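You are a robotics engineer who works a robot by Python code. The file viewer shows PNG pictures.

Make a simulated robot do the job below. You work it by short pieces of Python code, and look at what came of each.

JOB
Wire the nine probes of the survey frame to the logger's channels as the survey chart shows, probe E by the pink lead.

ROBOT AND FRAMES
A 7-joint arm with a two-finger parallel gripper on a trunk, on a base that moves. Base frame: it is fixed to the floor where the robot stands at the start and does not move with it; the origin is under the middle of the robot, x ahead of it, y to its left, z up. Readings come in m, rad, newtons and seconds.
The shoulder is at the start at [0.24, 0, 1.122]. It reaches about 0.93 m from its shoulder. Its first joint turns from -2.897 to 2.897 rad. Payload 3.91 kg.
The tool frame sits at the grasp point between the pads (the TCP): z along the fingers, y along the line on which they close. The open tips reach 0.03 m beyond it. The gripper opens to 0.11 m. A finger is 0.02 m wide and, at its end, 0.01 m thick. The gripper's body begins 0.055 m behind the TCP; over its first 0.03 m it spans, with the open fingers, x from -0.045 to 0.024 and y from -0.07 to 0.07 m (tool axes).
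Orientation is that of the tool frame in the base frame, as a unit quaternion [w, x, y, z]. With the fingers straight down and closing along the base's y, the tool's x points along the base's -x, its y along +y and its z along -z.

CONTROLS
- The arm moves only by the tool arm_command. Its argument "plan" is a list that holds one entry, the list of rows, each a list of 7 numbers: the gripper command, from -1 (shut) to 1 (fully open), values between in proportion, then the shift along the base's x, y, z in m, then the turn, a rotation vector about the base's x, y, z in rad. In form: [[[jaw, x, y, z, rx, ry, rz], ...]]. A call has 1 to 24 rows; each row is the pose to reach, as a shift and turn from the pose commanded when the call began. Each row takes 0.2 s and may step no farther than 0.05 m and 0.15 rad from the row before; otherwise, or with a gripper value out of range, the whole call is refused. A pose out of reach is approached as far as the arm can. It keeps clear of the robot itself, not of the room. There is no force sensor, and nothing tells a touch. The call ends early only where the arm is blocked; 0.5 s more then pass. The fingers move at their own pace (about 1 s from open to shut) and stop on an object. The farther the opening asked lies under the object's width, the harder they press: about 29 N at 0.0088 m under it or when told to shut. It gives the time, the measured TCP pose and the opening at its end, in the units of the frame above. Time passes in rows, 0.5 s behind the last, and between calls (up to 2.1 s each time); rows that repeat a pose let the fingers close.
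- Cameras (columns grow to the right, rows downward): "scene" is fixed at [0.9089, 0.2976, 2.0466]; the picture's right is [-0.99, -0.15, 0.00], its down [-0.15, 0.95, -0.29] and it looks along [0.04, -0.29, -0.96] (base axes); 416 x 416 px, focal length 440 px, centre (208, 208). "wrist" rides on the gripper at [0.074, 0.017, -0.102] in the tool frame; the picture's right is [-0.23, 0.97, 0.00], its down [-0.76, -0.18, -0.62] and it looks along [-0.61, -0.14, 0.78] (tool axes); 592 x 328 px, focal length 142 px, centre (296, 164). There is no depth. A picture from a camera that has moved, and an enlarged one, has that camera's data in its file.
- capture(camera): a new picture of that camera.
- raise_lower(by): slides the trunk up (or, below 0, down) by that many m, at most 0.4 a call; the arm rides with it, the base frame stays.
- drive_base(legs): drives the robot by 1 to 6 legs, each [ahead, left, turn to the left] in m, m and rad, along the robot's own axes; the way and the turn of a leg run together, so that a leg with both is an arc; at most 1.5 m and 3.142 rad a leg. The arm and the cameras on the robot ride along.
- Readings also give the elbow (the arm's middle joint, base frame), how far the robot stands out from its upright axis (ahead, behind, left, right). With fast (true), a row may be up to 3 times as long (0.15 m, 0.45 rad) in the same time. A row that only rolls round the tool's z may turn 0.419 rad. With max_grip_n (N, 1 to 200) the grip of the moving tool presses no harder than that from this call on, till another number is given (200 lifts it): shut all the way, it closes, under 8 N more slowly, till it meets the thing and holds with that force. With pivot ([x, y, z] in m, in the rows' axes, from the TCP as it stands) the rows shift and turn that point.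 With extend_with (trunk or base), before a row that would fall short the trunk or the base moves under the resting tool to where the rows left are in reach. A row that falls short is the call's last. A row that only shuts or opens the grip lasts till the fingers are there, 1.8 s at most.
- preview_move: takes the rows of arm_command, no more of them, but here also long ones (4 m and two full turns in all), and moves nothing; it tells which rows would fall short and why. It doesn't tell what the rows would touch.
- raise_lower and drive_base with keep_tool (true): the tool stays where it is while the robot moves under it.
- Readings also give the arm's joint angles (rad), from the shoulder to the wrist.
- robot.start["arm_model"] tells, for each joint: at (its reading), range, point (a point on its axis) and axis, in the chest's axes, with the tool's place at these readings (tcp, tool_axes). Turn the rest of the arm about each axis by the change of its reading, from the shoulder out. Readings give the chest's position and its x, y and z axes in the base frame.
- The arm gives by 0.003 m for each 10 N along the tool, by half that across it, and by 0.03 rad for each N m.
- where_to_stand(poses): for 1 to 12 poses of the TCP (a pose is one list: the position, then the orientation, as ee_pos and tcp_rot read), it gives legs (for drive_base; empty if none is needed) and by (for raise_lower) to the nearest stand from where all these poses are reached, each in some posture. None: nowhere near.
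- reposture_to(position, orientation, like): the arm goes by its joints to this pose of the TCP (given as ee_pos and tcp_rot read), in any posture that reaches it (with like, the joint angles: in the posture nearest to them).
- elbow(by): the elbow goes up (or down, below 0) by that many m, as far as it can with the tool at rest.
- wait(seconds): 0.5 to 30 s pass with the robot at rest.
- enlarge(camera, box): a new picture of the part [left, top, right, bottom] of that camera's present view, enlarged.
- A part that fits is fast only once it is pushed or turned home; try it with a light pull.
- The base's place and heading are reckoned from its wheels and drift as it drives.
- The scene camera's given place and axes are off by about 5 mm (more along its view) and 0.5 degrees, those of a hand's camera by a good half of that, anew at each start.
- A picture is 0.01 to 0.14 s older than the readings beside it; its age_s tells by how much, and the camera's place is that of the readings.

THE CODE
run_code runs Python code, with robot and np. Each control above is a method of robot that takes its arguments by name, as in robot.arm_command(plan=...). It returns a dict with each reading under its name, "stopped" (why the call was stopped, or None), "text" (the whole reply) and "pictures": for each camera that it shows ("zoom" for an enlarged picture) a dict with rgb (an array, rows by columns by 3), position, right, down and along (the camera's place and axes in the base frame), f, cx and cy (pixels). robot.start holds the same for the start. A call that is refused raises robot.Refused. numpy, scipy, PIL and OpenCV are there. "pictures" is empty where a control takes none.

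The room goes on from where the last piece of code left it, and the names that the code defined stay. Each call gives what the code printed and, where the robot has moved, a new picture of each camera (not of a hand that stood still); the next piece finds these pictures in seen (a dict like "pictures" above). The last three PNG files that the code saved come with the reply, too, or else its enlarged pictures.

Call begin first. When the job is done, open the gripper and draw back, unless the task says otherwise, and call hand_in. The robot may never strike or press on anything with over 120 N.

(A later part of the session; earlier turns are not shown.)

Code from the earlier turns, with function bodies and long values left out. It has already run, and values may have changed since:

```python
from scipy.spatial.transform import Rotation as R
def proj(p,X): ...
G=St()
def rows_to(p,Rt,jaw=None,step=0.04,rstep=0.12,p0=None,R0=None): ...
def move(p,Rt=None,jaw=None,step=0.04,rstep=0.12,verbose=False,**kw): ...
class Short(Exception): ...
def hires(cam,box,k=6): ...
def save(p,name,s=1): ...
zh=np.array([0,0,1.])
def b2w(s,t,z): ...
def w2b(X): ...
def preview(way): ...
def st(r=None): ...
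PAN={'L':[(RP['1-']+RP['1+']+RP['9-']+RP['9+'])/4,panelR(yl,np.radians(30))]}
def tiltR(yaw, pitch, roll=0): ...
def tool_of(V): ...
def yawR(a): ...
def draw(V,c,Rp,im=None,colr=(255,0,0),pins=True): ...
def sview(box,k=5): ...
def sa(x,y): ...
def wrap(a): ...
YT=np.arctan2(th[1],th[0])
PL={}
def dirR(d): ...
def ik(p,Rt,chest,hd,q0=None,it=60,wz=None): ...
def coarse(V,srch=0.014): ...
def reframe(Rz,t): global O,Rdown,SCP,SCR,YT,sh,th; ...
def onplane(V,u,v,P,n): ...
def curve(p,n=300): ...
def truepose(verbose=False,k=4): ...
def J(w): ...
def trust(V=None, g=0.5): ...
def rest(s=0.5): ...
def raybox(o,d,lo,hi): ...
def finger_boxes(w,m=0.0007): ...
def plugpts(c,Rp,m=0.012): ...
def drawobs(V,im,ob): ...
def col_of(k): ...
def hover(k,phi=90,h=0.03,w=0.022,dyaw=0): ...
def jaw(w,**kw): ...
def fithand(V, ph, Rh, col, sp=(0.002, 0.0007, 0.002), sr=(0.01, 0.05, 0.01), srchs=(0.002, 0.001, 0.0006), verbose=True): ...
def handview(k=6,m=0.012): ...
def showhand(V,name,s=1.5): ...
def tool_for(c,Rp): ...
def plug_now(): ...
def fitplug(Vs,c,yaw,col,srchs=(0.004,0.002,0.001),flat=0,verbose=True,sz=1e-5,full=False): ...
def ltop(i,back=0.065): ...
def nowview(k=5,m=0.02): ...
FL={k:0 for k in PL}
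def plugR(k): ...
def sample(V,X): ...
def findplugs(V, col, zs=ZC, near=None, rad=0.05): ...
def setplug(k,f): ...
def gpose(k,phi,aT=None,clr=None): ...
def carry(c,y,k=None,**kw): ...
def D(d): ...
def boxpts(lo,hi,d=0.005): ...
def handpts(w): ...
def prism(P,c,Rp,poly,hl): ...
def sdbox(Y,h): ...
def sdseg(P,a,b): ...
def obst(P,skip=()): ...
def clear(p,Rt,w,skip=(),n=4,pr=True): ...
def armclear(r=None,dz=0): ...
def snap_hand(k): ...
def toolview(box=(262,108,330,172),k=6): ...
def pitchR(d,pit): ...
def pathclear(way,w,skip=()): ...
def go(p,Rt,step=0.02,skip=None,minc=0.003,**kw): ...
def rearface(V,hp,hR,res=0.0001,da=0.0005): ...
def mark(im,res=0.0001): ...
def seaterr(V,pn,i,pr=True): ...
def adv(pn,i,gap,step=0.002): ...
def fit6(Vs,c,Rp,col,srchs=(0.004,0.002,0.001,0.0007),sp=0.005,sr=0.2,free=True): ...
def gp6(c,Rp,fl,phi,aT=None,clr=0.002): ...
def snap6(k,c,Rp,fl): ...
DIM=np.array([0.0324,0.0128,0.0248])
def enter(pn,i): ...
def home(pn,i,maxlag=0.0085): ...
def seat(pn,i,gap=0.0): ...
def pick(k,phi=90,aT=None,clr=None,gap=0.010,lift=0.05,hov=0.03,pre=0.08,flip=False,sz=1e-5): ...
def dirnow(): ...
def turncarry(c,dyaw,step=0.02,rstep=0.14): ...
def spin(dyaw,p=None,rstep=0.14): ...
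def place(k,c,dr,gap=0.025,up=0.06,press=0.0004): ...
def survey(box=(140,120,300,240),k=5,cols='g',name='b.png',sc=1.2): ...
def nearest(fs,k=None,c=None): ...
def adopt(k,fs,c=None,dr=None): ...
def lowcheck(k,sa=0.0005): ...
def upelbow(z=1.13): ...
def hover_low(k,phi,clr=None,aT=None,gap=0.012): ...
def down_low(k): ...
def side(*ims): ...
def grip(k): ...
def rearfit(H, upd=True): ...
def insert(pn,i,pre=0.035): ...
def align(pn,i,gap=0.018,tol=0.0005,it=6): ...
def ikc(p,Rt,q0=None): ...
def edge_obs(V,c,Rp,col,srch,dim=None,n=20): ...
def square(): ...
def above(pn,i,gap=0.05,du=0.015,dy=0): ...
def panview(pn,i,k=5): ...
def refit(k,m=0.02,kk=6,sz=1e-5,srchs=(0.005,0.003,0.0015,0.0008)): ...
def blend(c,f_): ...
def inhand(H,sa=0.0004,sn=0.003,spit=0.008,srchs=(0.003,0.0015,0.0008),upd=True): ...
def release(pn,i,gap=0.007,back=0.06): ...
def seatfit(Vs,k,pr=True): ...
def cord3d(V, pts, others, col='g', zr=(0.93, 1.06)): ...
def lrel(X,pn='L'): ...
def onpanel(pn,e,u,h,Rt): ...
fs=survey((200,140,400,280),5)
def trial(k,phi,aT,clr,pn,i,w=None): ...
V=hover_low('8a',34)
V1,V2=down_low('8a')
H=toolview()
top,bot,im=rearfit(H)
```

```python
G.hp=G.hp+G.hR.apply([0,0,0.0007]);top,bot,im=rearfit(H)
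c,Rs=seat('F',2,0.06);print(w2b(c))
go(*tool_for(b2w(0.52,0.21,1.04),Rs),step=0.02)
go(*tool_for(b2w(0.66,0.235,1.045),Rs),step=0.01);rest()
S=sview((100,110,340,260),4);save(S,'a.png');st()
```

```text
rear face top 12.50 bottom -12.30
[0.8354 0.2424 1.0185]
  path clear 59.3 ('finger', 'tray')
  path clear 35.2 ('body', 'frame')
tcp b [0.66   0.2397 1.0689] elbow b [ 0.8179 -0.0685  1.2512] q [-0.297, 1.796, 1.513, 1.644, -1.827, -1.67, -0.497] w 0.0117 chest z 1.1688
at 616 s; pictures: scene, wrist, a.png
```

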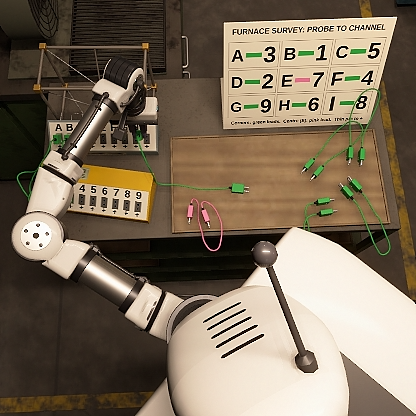

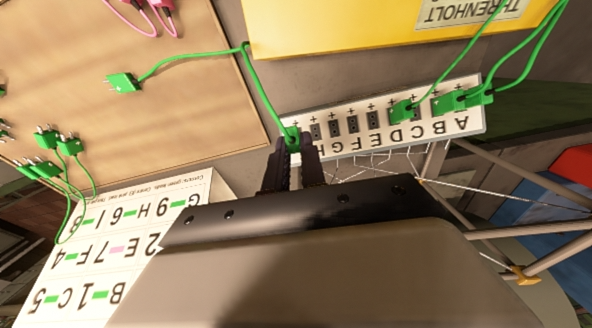

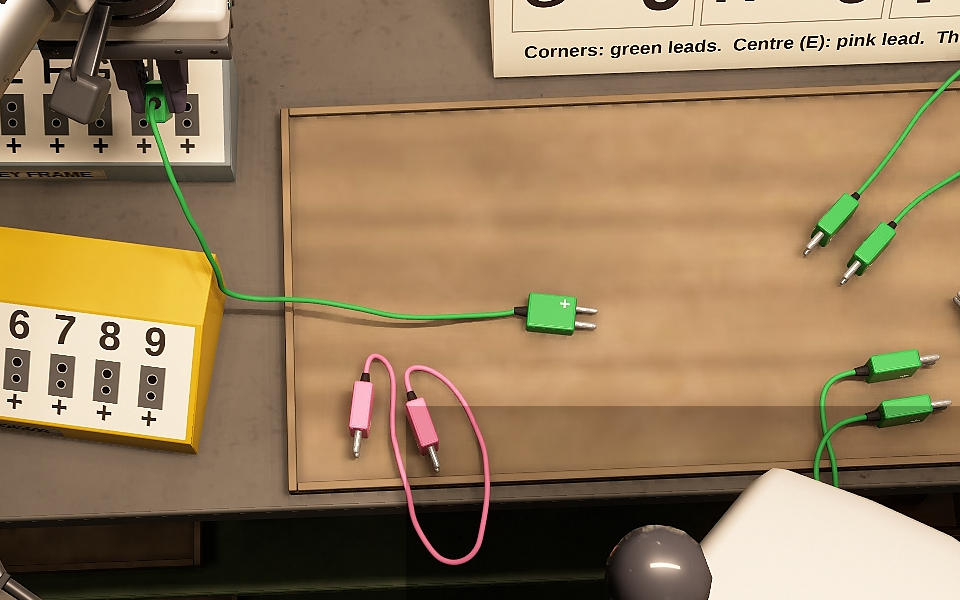

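```python
go(*tool_for(b2w(0.76,0.245,1.035),Rs),step=0.01)
go(*tool_for(*seat('F',2,0.06)),step=0.008);rest()
S=sview((40,110,280,260),4);save(S,'a.png');st()
w=hires('wrist',(130,0,460,200),3);save(w,'b.png')
```

```text
path clear 33.4 ('body', 'frame')
  path clear 22.6 ('finger', '4a')
tcp b [0.8354 0.249  1.043 ] elbow b [ 0.8429 -0.1012  1.2231] q [-0.4, 1.735, 1.566, 1.314, -1.728, -1.682, -0.054] w 0.0117 chest z 1.166
at 621 s; pictures: scene, wrist, a.png, b.png
```

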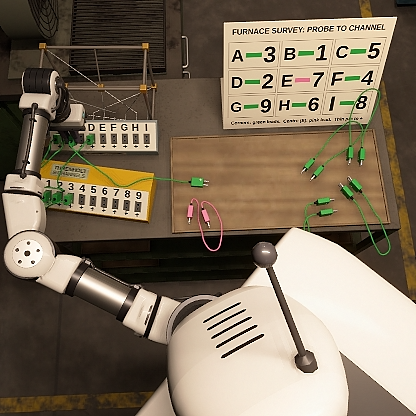

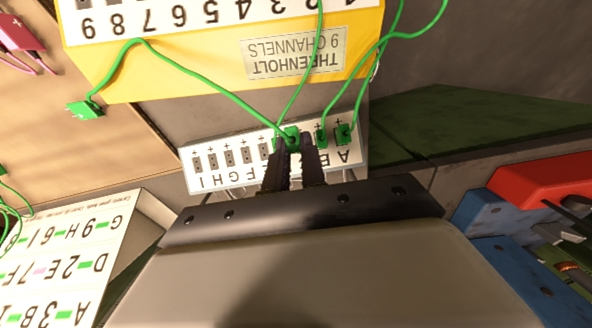

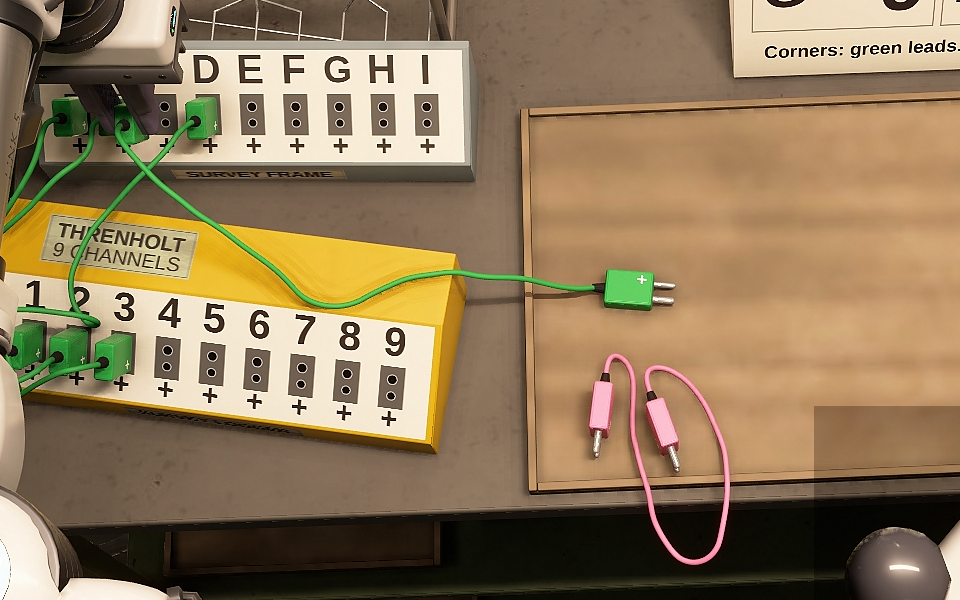

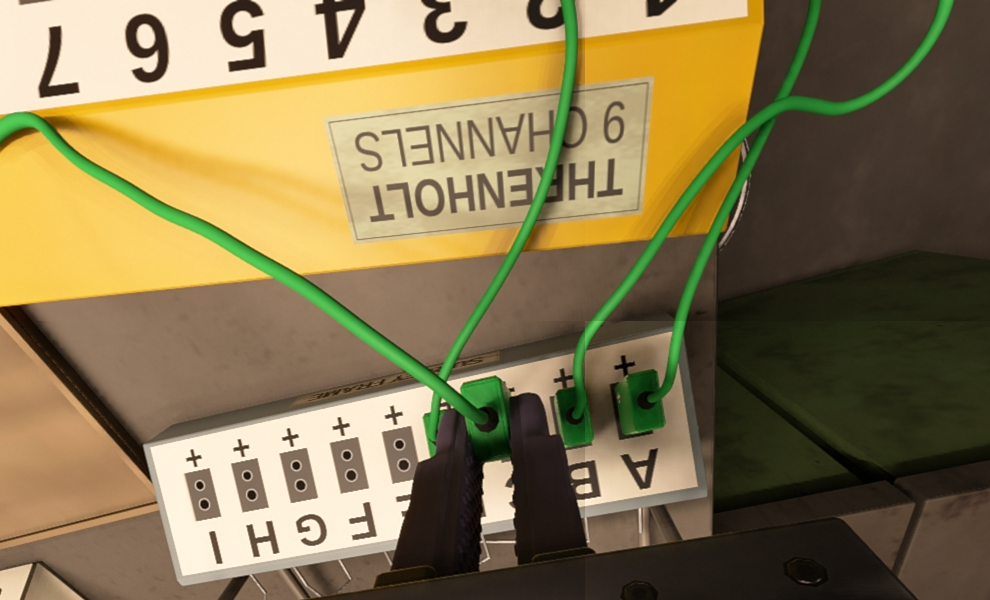

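```python
H=toolview();top,bot,im=rearfit(H);save(side(draw(H,G.hp,G.hR),im),'b.png')
if np.isfinite(top+bot) and abs(top+bot)/2>0.0005: raise Short('slipped')
print(insert('F',2))
V=panview('F',2);save(V,'a.png')
```

```text
rear face top 12.00 bottom -12.20
  clear [(4.6, 'finger', 'fpanel'), (4.8, 'finger', '4a'), (4.8, 'finger', '2a')]
  path clear 10.2 ('finger', '4a')
  gap 35.21 tip y 0.45 u -0.71 rot [ 0.01 -0.23  0.2 ] true-cmd [-0.28  0.28 -0.91] n 19
  gap 17.32 tip y -0.85 u -0.04 rot [-0.24  0.22 -0.2 ] true-cmd [ 0.74 -0.6   0.15] n 19
  gap 17.54 tip y -0.29 u 0.50 rot [ 0.24  0.01 -0.17] true-cmd [ 0.47 -0.22  0.52] n 19
  gap 17.72 tip y -0.02 u 0.53 rot [ 0.18  0.02 -0.16] true-cmd [0.28 0.06 0.55] n 19
  gap 17.68 tip y -0.03 u 0.57 rot [ 0.19  0.02 -0.16] true-cmd [0.32 0.05 0.58] n 19
  gap 18.16 tip y 0.02 u -0.35 rot [-0.27 -0.    0.14] true-cmd [-0.16 -0.02 -0.36] n 19
 cmd 14.0  gap 14.70 tip y -0.73 u -0.24 rot [-0.26 -0.02  0.16] true-cmd [-0.71 -0.79 -0.26] n 19
 cmd 11.5  gap 12.68 tip y -0.19 u -0.14 rot [-0.25  0.    0.15] true-cmd [-1.18 -0.25 -0.14] n 19
 cmd 9.0  gap 10.93 tip y -0.24 u -0.09 rot [-0.26  0.02  0.13] true-cmd [-1.93 -0.28 -0.07] n 19
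 cmd 6.0  gap 7.36 tip y -0.22 u 0.01 rot [-0.22  0.07  0.14] true-cmd [-1.34 -0.28  0.07] n 20
 cmd 3.0  gap 6.50 tip y -0.22 u 0.02 rot [-0.24  0.35  0.01] true-cmd [-3.4  -0.16  0.33] n 19
 cmd 0.0  gap 5.01 tip y -0.21 u 0.00 rot [-0.25  0.31 -0.02] true-cmd [-4.92 -0.12  0.27] n 19
 cmd -3.0  gap 1.08 tip y -0.19 u -0.00 rot [-0.24  0.22  0.13] true-cmd [-4.01 -0.23  0.19] n 20
 cmd -4.5  gap 0.97 tip y -0.22 u -0.04 rot [-0.27  0.46  0.  ] true-cmd [-5.33 -0.14  0.36] n 19
 cmd 2.5  gap 0.84 tip y -0.25 u -0.00 rot [-0.24  0.3  -0.05] true-cmd [ 1.71 -0.14  0.26] n 20
  home at 0.97, holds: True
 cmd -3.0  gap 0.97 tip y -0.19 u 0.03 rot [-0.24  0.2   0.02] true-cmd [-3.94 -0.14  0.21] n 20
(np.float64(0.0009667072526267892), np.True_)
at 633 s; pictures: scene, wrist, b.png, c.png, a.png
```

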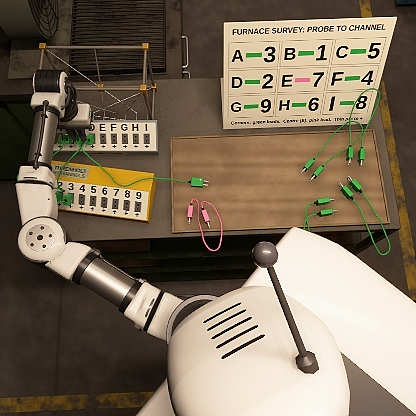

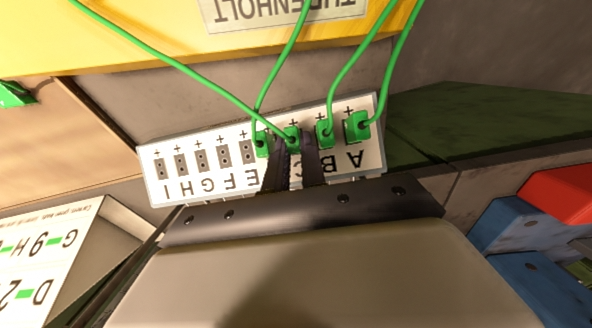

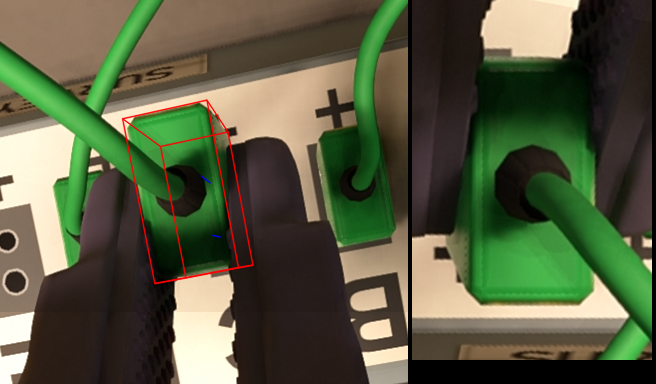

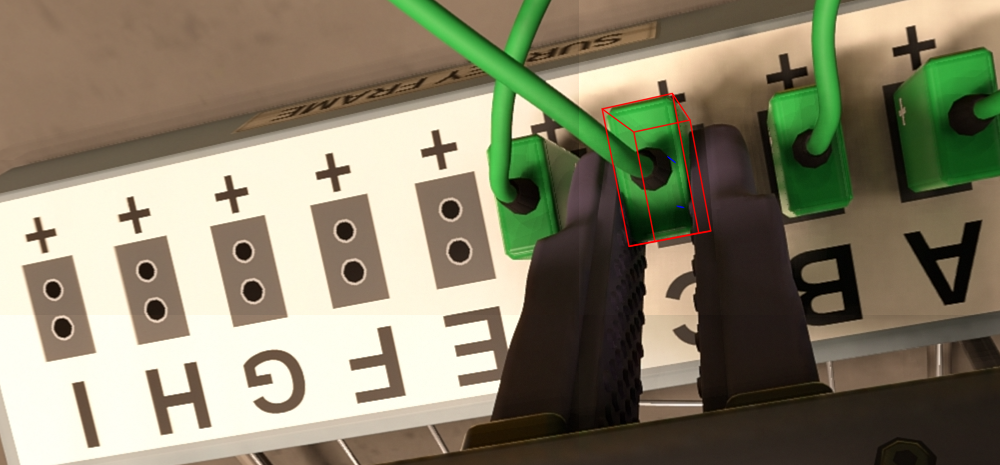

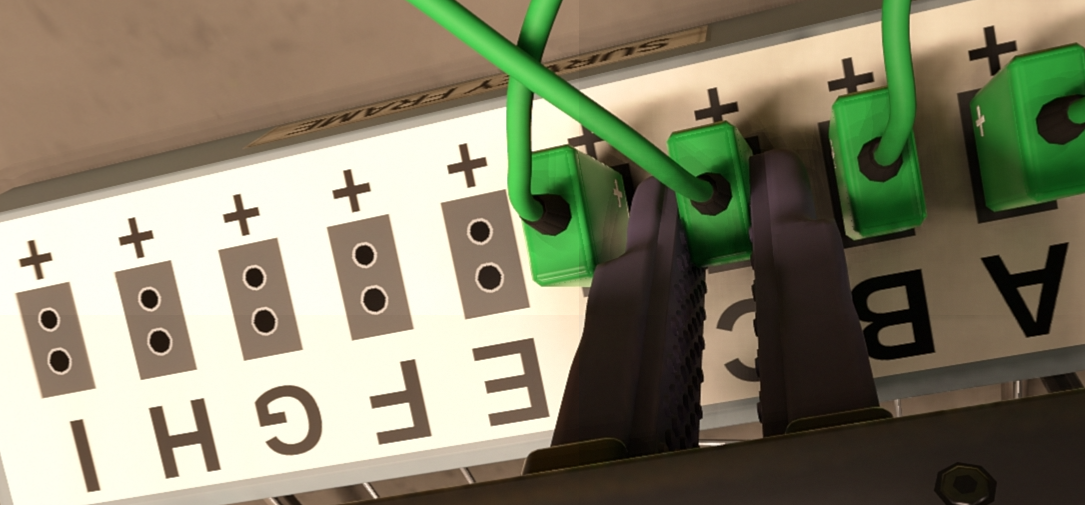

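```python
release('F',2,gap=0.006,back=0.06)
go(b2w(0.78,0.19,1.10),tiltR(0,0),step=0.02,skip=())
move(b2w(0.68,0.14,1.13),tiltR(0,0),step=0.03);rest();trust()
fs=survey((150,130,260,240),6,cols='gp')
w=hires('wrist',(150,0,480,200),3);save(w,'a.png')
```

```text
path clear 4.0 ('finger', '4a')
  path clear 10.1 ('finger', '4a')
  path clear 34.3 ('finger', '4a')
  found [0.5226 0.1455 0.9191] dir -98 flat 1 inl 63 iou 0.93 [133. 135.]
  found [0.545  0.0599 0.9251] dir 170 flat 0 inl 53 iou 0.76 [250. 125.]
at 640 s; pictures: scene, wrist, b.png, a.png
```

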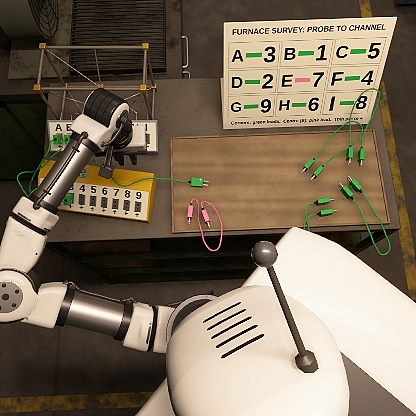

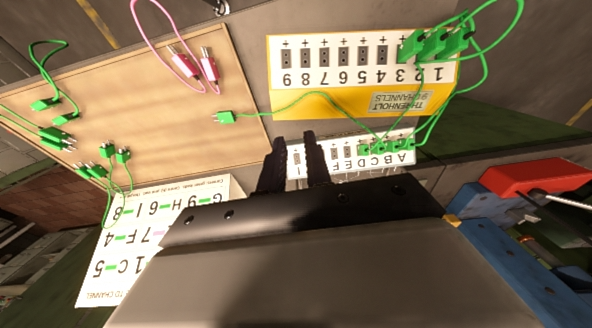

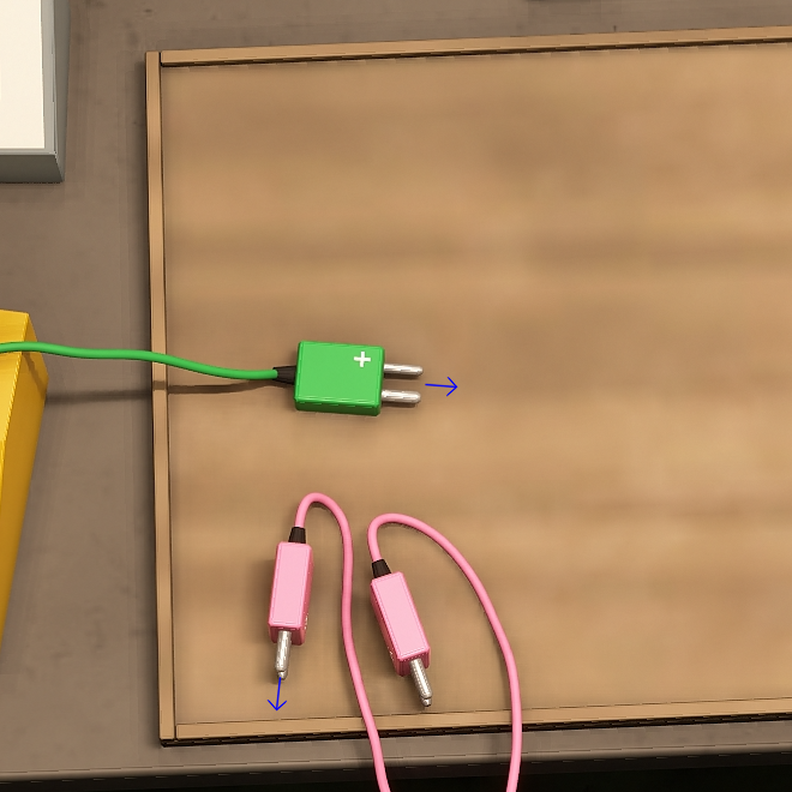

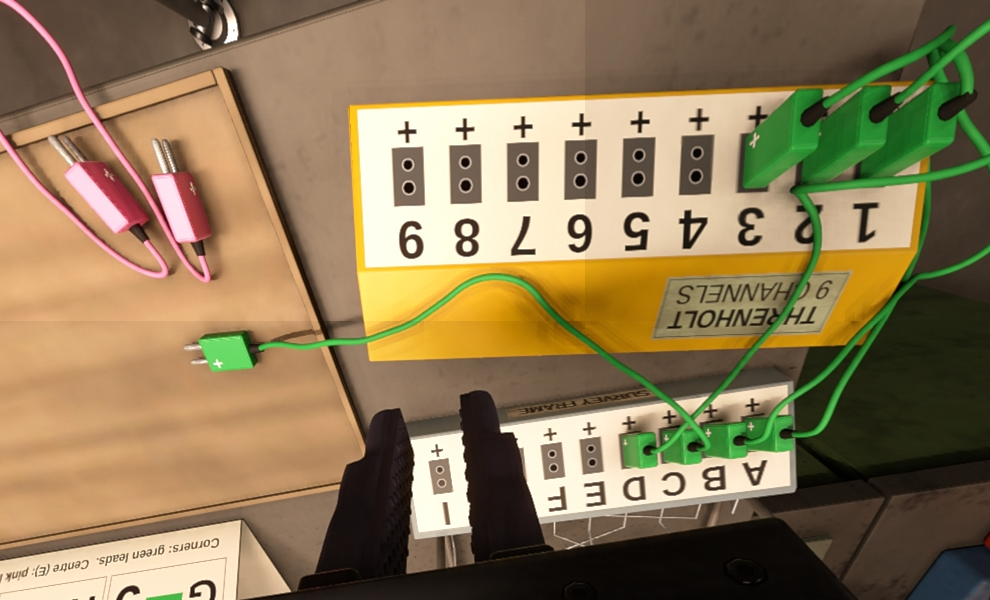

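```python
adopt('8b',fs,b2w(0.5226,0.1455,0.919),-98)
def room(k,s,t,dr,phi,aT=None,clr=None,gap=0.012):
    old=PL[k];PL[k]=(b2w(s,t,old[0][2]),D(dr));p,Rt=gpose(k,phi,aT,clr if clr else (0.002 if FL[k] else 0.005));PL[k]=old
    o=[x for x in clear(p,Rt,(0.025 if FL[k] else 0.0125)+gap,(k,),pr=False) if x[2] not in('tray','bench')][0]
    return round(o[0]*1000),o[1],o[2]
for s,t in((0.50,0.24),(0.53,0.24),(0.55,0.24),(0.53,0.21)):
    print(s,t,[(dr,room('8b',s,t,dr,37,-0.002)) for dr in(-60,-45,-30,-15,0)])
```

```text
8b [0.5226 0.1455 0.9191] -98 1
0.5 0.24 [(-60, (-5, 'cam', 'logger')), (-45, (-11, 'cam', 'logger')), (-30, (11, 'cam', 'rim')), (-15, (3, 'cam', '3a')), (0, (-1, 'cam', '3b'))]
0.53 0.24 [(-60, (-11, 'cam', 'logger')), (-45, (-31, 'cam', 'logger')), (-30, (-4, 'cam', 'logger')), (-15, (11, 'cam', 'rim')), (0, (-5, 'cam', '3a'))]
0.55 0.24 [(-60, (-15, 'cam', 'logger')), (-45, (-41, 'cam', 'logger')), (-30, (-24, 'cam', 'logger')), (-15, (4, 'body', 'logger')), (0, (7, 'finger', 'rim'))]
0.53 0.21 [(-60, (-38, 'cam', 'logger')), (-45, (-35, 'cam', 'logger')), (-30, (2, 'cam', 'logger')), (-15, (11, 'cam', 'rim')), (0, (-5, 'cam', '3a'))]
at 640 s; pictures: none, as the robot has not moved
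```

```python
def ltop(e,b,fl):
    c,Rp=PAN['L'];ee=Rp[:,0];bb=np.cross(zh,ee);X=c+(e-5)*0.03*ee+b*bb;X[2]=0.9757+(DIM[1] if fl else DIM[2])/2;return X
X=ltop(8.5,0.065,1);print(w2b(X))
old=PL['8b']
for dr in(-70,-50,-30,-10):
    PL['8b']=(X,D(dr));p,Rt=gpose('8b',30,-0.002,0.002);print(dr,end='');clear(p,Rt,0.037,('8b',));ikc(p,Rt)
trial('8b',30,-0.002,0.002,'L',4)
PL['8b']=old
```

```text
[0.6825 0.1411 0.9821]
-70  clear [(-4.3, 'cam', '1b'), (2.0, 'finger', 'logger'), (15.2, 'cam', 'logger'), (21.9, 'cam', '4b')]
   ik [-0.93  1.11  1.38  1.85 -2.12 -1.42  1.13] 0.0 [ 0.85 -0.28  1.01]
-50  clear [(2.0, 'finger', 'logger'), (30.9, 'cam', '1b'), (33.4, 'body', 'logger'), (38.0, 'cam', 'logger')]
   ik [-1.12  1.07  1.46  2.09 -1.92 -1.15  0.84] 0.0 [ 0.83 -0.34  1.  ]
-30  clear [(2.0, 'finger', 'logger'), (48.3, 'body', 'logger'), (55.6, 'cam', 'logger'), (63.3, 'cam', 'bench')]
   ik [-1.27  1.13  1.59  2.32 -1.59 -0.86  0.41] 0.0 [ 0.83 -0.39  1.02]
-10  clear [(2.0, 'finger', 'logger'), (58.9, 'body', 'logger'), (65.7, 'cam', 'bench'), (67.5, 'cam', 'logger')]
   ik [-1.29  1.25  1.72  2.52 -0.94 -0.74 -0.37] 0.0 [ 0.83 -0.4   1.05]
8b 30 L 5  clear [(13.0, 'finger', 'logger'), (25.0, 'finger', '1b'), (28.6, 'body', '4b'), (35.6, 'body', '1b')]
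   ik [-1.09  1.54  1.61  1.81 -2.21 -1.26 -1.03] 0.0 [ 0.87 -0.34  1.16]
at 640 s; pictures: none, as the robot has not moved
```

```python
V=pick('8b',90,lift=0.10,gap=0.012);save(V['im'],'c.png')
X=ltop(8.5,0.065,1)
turncarry(b2w(0.60,0.17,1.03),35,step=0.015)
turncarry(X+zh*0.035,28,step=0.012);rest()
S=sview((20,110,220,250),5);save(S,'a.png')
w=hires('wrist',(130,0,460,200),3);save(w,'b.png')
```

```text
clear [(2.0, 'finger', 'tray'), (7.7, 'finger', 'bench'), (28.6, 'finger', '3a')]
plug [0.5229 0.1448 0.9191] dir -98.1 n 40 inl 40 med 0.05
  refit d [ 0.3 -0.6  0. ] -0.1
  width 0.0237
  dir now -63 q [-0.389, 1.719, 1.403, 1.998, -1.775, -1.662, 0.271]
  dir now -35 q [-0.609, 1.702, 1.433, 2.028, -1.752, -1.628, -0.019]
at 656 s; pictures: scene, wrist, c.png, a.png, b.png
```

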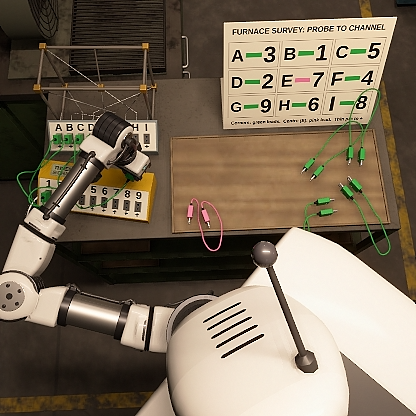

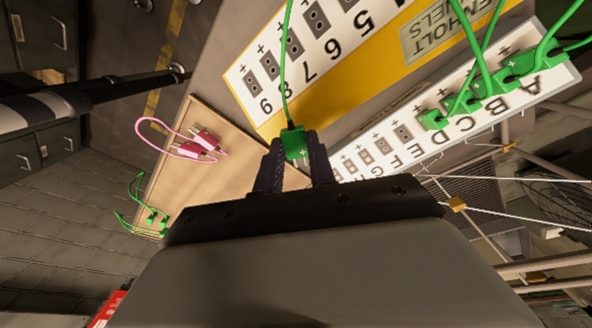

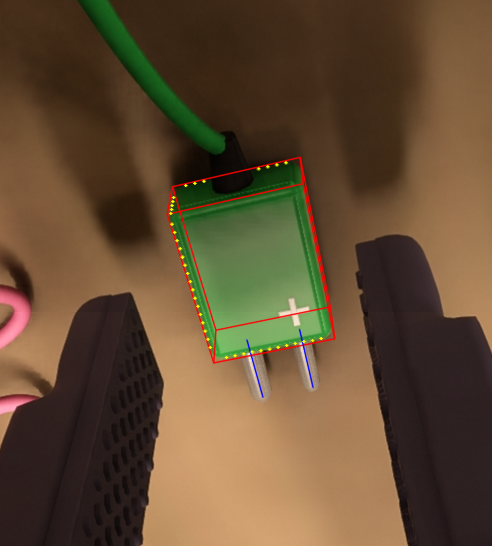

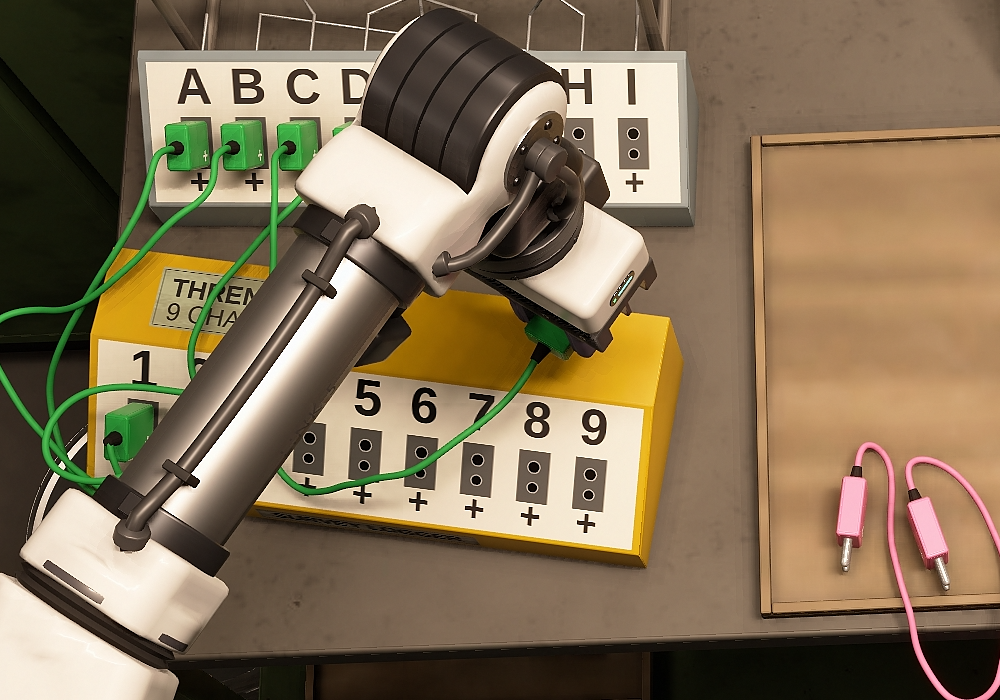

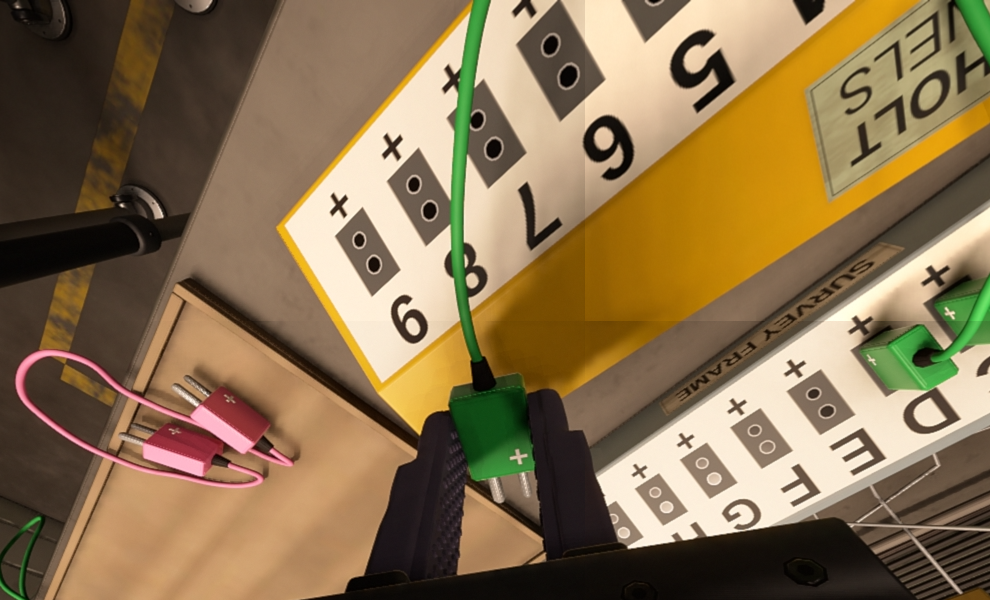

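```python
X=ltop(8.4,0.066,1)
V=place('8b',X,-40,gap=0.016,up=0.08);save(V['im'],'a.png');print(V['inl'],w2b(PL['8b'][0]),np.degrees(wrap(PL['8b'][1]-YT)))
```

```text
plug [0.6796 0.1426 0.9821] dir -24.2 n 37 inl 37 med 0.06
  refit d [-5.6 -0.1  0. ] 15.8
37 [0.6796 0.1426 0.9821] -24.22736655482004
at 663 s; pictures: scene, wrist, a.png
```

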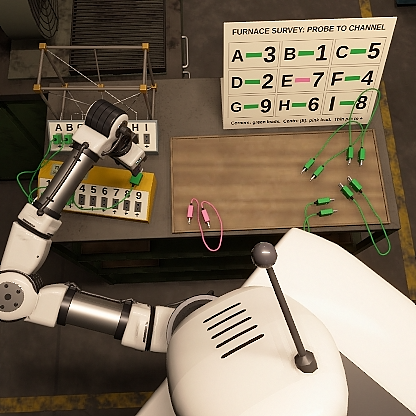

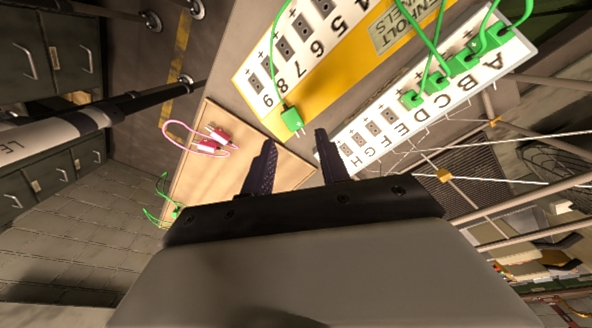

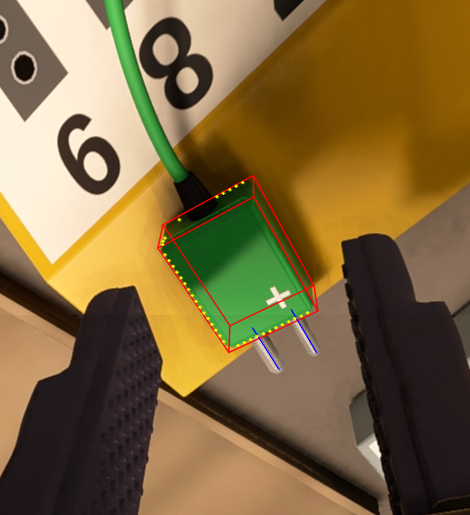

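```python
move(G.p+zh*0.03,step=0.03)
V=hover_low('8b',31,aT=-0.002);save(V['im'],'a.png');st()
```

```text
clear [(2.0, 'finger', 'logger'), (52.2, 'body', 'logger'), (60.9, 'cam', 'logger'), (66.4, 'cam', 'bench')]
  path clear 79.6 ('finger', '8b')
  arm clear [(146, '1b'), (149, 'logger'), (152, 'bench')] elbow [ 0.8589 -0.3925  1.1908]
  path clear 32.0 ('finger', 'logger')
in hand: d mm [ 0.11  0.48 -0.82] deg [-0.01  0.17 -0.01] n 31 inl 31
  arm clear [(148, '1b'), (150, 'logger'), (153, 'bench')] elbow [ 0.8579 -0.3858  1.1668]
tcp b [0.6903 0.1167 1.0337] elbow b [ 0.8579 -0.3858  1.1668] q [-1.23, 1.583, 1.674, 2.403, -1.607, -0.463, 0.115] w 0.037 chest z 1.167
at 670 s; pictures: scene, wrist, a.png
```

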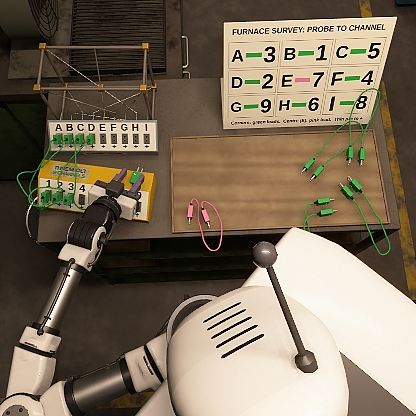

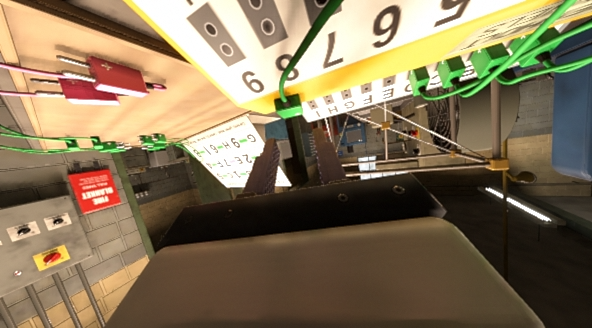

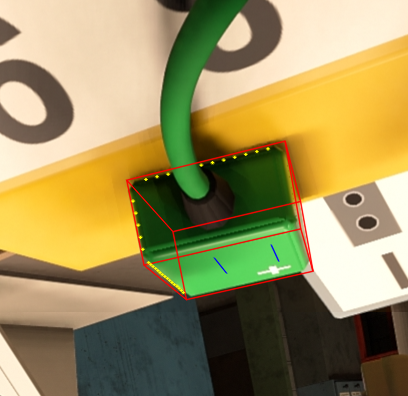

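```python
V1,V2=down_low('8b');save(side(V1['im'],V2['im']),'a.png')
grip('8b');rest()
H=toolview((255,100,335,185));save(inhand(H),'b.png',1.5)
print(G.hp)
```

```text
path clear 12.0 ('finger', 'logger')
in hand: d mm [-0.01 -0.    0.9 ] deg [0.01 0.05 0.  ] n 5 inl 4
  few edges
  path clear 2.0 ('finger', 'logger')
in hand: d mm [-0.   -0.    0.58] deg [0.   0.04 0.  ] n 5 inl 4
  few edges
  width 0.0239
  in hand: a 0.12 up -2.01 pitch -0.01 deg, edge bias 0.37 23
[0.004  0.     0.0361]
at 677 s; pictures: scene, wrist, a.png, b.png
```

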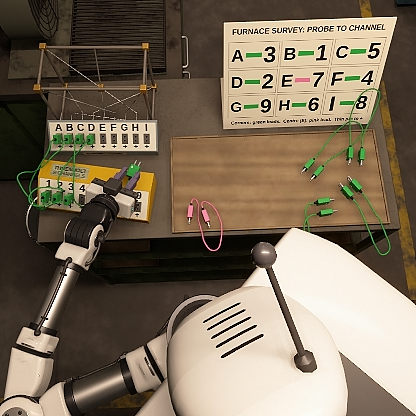

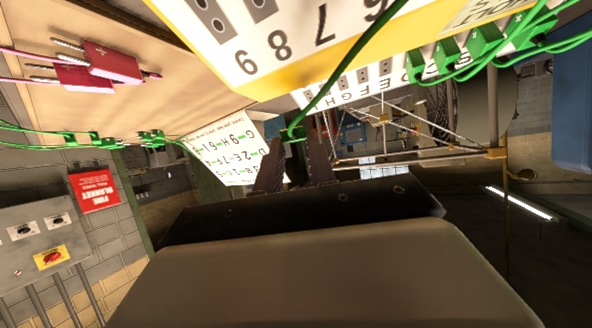

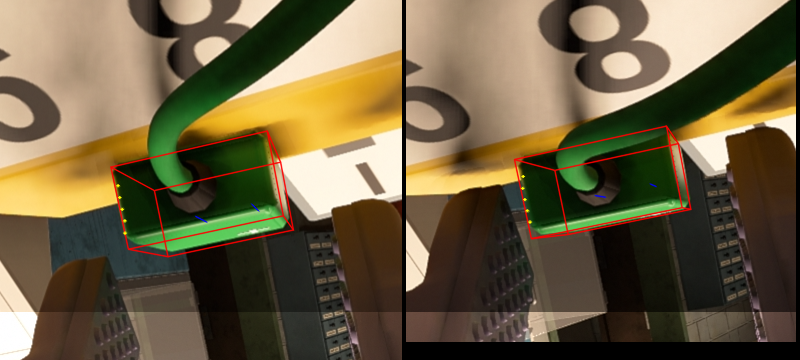

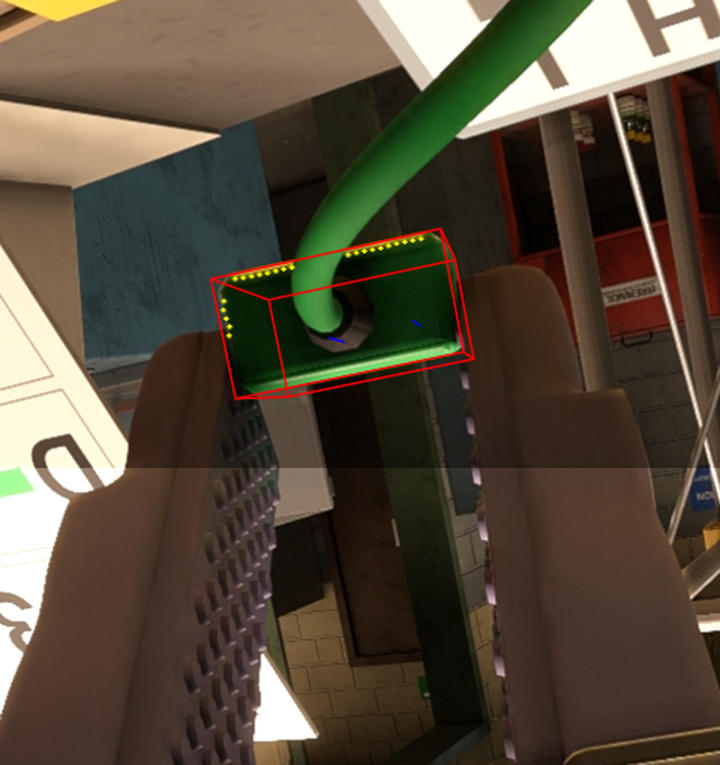

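```python
p,Rt=tool_of(V2);hp=Rt.inv().apply(PL['8b'][0]-p);hR=Rt.inv()*plugR('8b')
print('before grip',hp*1000,'now',G.hp*1000,'diff in plug axes',G.hR.inv().apply(G.hp-hp)*1000,np.degrees((hR.inv()*G.hR).as_rotvec()))
p,Rt=above('L',4,0.07,0.02);print(w2b(p));ikc(p,Rt)
c,Rp=plug_now();print(w2b(c))
way=rows_to(p,Rt,step=0.01);pathclear(way,0.025,('8b',));print(len(way),preview(way[:24]))
```

```text
before grip [ 2.069  -1.228  35.3832] now [ 3.9794  0.     36.1351] diff in plug axes [-0.3415 -2.0245 -1.228 ] [ 0.1724 -0.0741  0.0144]
[0.8274 0.0628 1.0622]
   ik [-1.13  1.65  1.51  1.8  -2.35 -1.36 -1.04] 0.0 [ 0.87 -0.36  1.2 ]
[0.6811 0.1435 1.0301]
  path clear 45.1 ('finger', 'logger')
17 every row is in reach
at 677 s; pictures: scene, wrist
```

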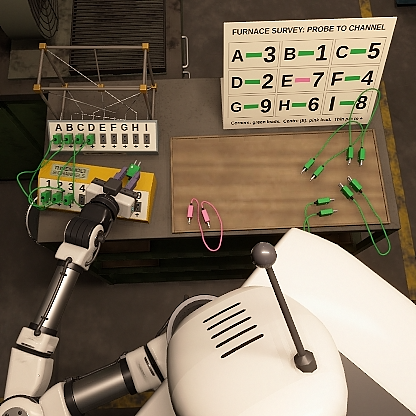

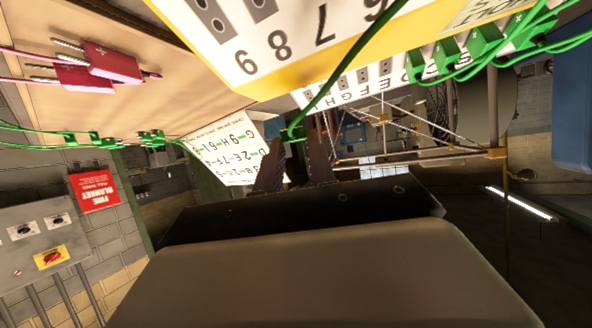

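```python
Rside=yawR(D(-5))*R.from_rotvec([0,np.radians(20),0])   # upright, pins away and a little down
c=b2w(0.70,0.13,1.09);p,Rt=tool_for(c,Rside);ikc(p,Rt)
go(G.p+zh*0.03,G.R,step=0.02)
go(p,Rt,step=0.02);rest();trust(g=1.0);st()
c,Rp=plug_now();S0=robot.capture(camera='scene')['pictures']['scene'];uv=proj(S0,c[None])[0]
S=sview((uv[0]-25,uv[1]-25,uv[0]+25,uv[1]+25),6)
c2,R2=fit6([S],c,Rp,'g')[:2]
print('diff',Rp.inv().apply(c2-c)*1000,np.degrees((Rp.inv()*R2).as_rotvec()))
save(side(S['rgb'],draw(S,c,Rp),draw(S,c2,R2)),'a.png',1.5)
H=toolview((255,100,335,185));save(inhand(H),'b.png',1.5)
```

```text
ik [-1.28  1.31  1.45  2.21 -2.24 -0.78 -0.93] 0.0 [ 0.84 -0.4   1.08]
  path clear 66.9 ('finger', 'logger')
  path clear 79.0 ('finger', 'logger')
tcp b [0.7245 0.1049 1.0988] elbow b [ 0.8517 -0.4112  1.1346] q [-1.293, 1.475, 1.543, 2.213, -2.456, -0.66, -0.752] w 0.0239 chest z 1.1653
fit6 [0.6982 0.1307 1.0903] dir -8.7 pitch 20.1 u.z 0.939 y.z -0.008 inl 52 of 52 sd [0.96 1.31 3.24] [0.37 1.39 0.33]
diff [ 0.4193 -1.8161  1.606 ] [ 0.8536 -0.0397 -3.2815]
  in hand: a -0.13 up -0.52 pitch 0.00 deg, edge bias 0.03 29
at 682 s; pictures: scene, wrist, a.png, b.png
```

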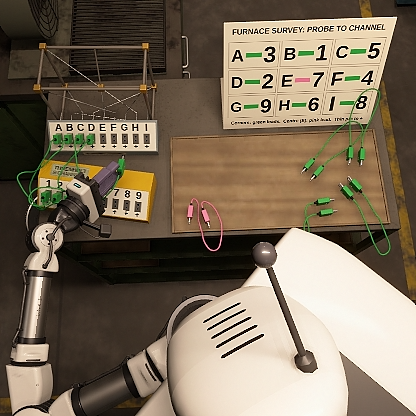

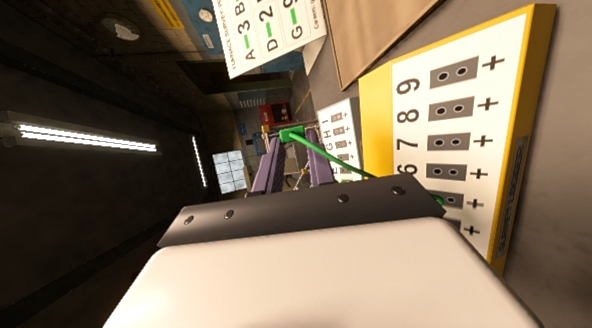

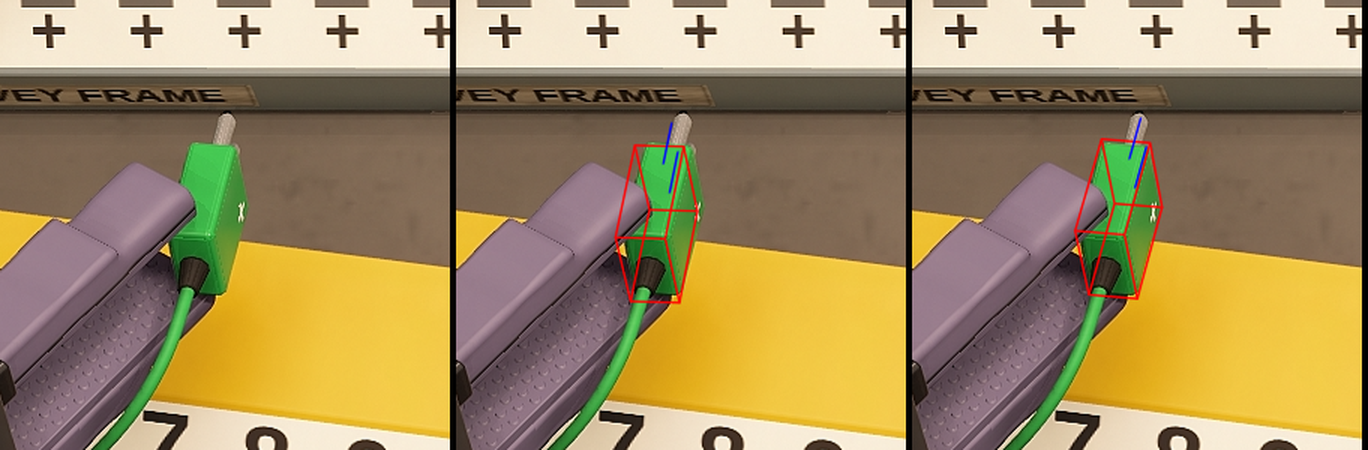

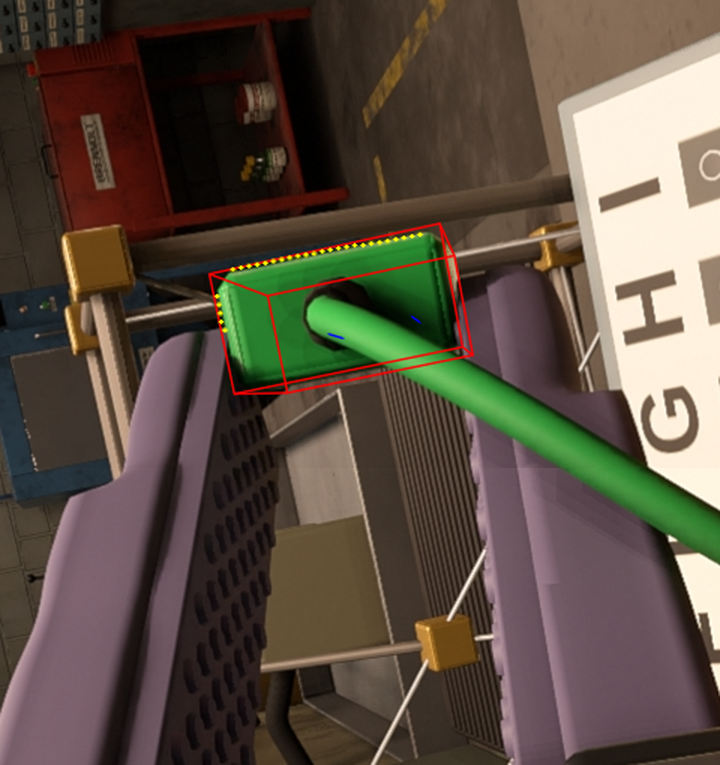

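```python
G.hR=G.hR*R.from_rotvec([0,0,np.radians(-3.0)]);G.hp=G.hp+G.hR.apply([0,-0.0008,0])
X=ltop(8.4,0.066,1)
p,Rt=tool_for(X+zh*0.03,yawR(D(-24))*R.from_rotvec([np.pi/2,0,0]))
go(p+zh*0.03,Rt,step=0.02);go(p,Rt,step=0.015);rest()
H=toolview((255,100,335,185));save(inhand(H),'b.png',1.5);print(G.last['width'])
```

```text
path clear 64.8 ('finger', 'logger')
  path clear 34.8 ('finger', 'logger')
  in hand: a 0.17 up 0.87 pitch -0.01 deg, edge bias 0.08 52
0.0239
at 687 s; pictures: scene, wrist, b.png
```

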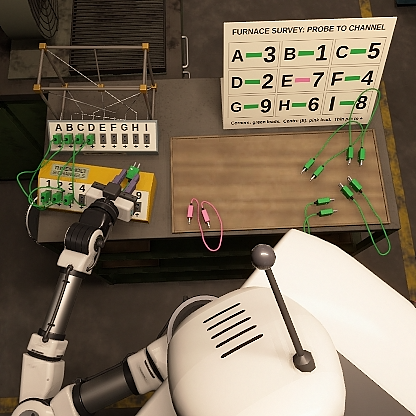

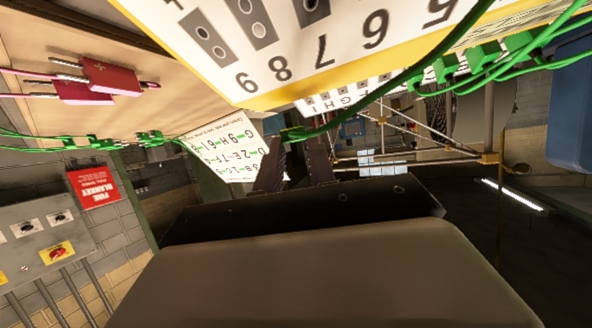

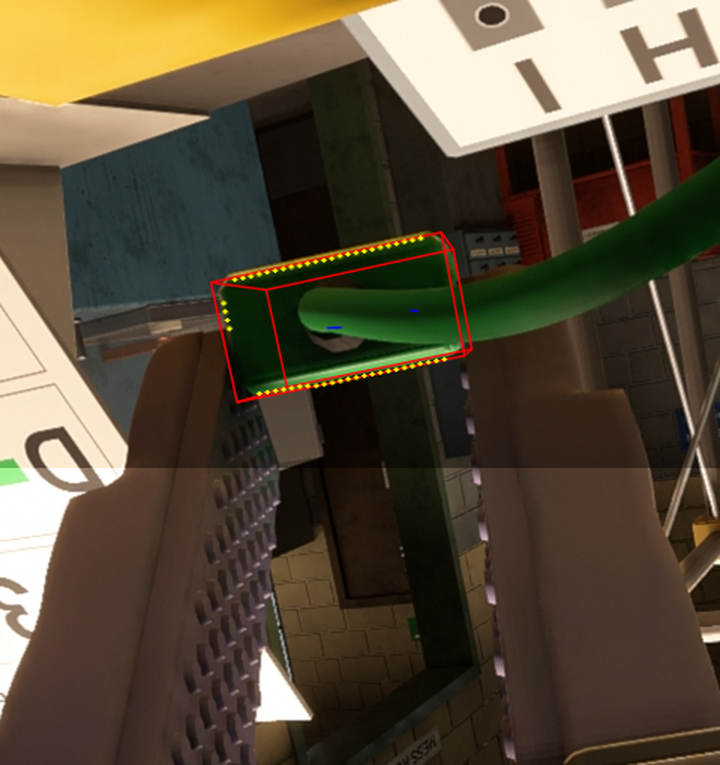

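```python
k='8b';G.hp=G.hp+G.hR.apply([0,-0.0005,0])
Rf=yawR(D(-24))*R.from_rotvec([np.pi/2,0,0]);p,Rt=tool_for(X,Rf)
trust();move(p+zh*0.008,Rt,step=0.008);rest();trust(g=0.8);move(p,Rt,step=0.002);rest()
H0=toolview((255,100,335,185))
jaw(0.031);rest();PL[k]=(X.copy(),D(-24))
H1=toolview((255,100,335,185))
save(side(draw(H0,G.hp,G.hR),draw(H1,G.hp,G.hR)),'a.png',1.2)
c,Rp=plug_now();uv=proj(S0,c[None])[0]
S=sview((uv[0]-25,uv[1]-25,uv[0]+25,uv[1]+25),6);save(side(S['rgb'],draw(S,X,Rf)),'b.png',2)
print(np.array(G.last['ee_pos'])-G.p)
```

```text
[ 0.0007  0.     -0.0006]
at 692 s; pictures: scene, wrist, a.png, b.png
```

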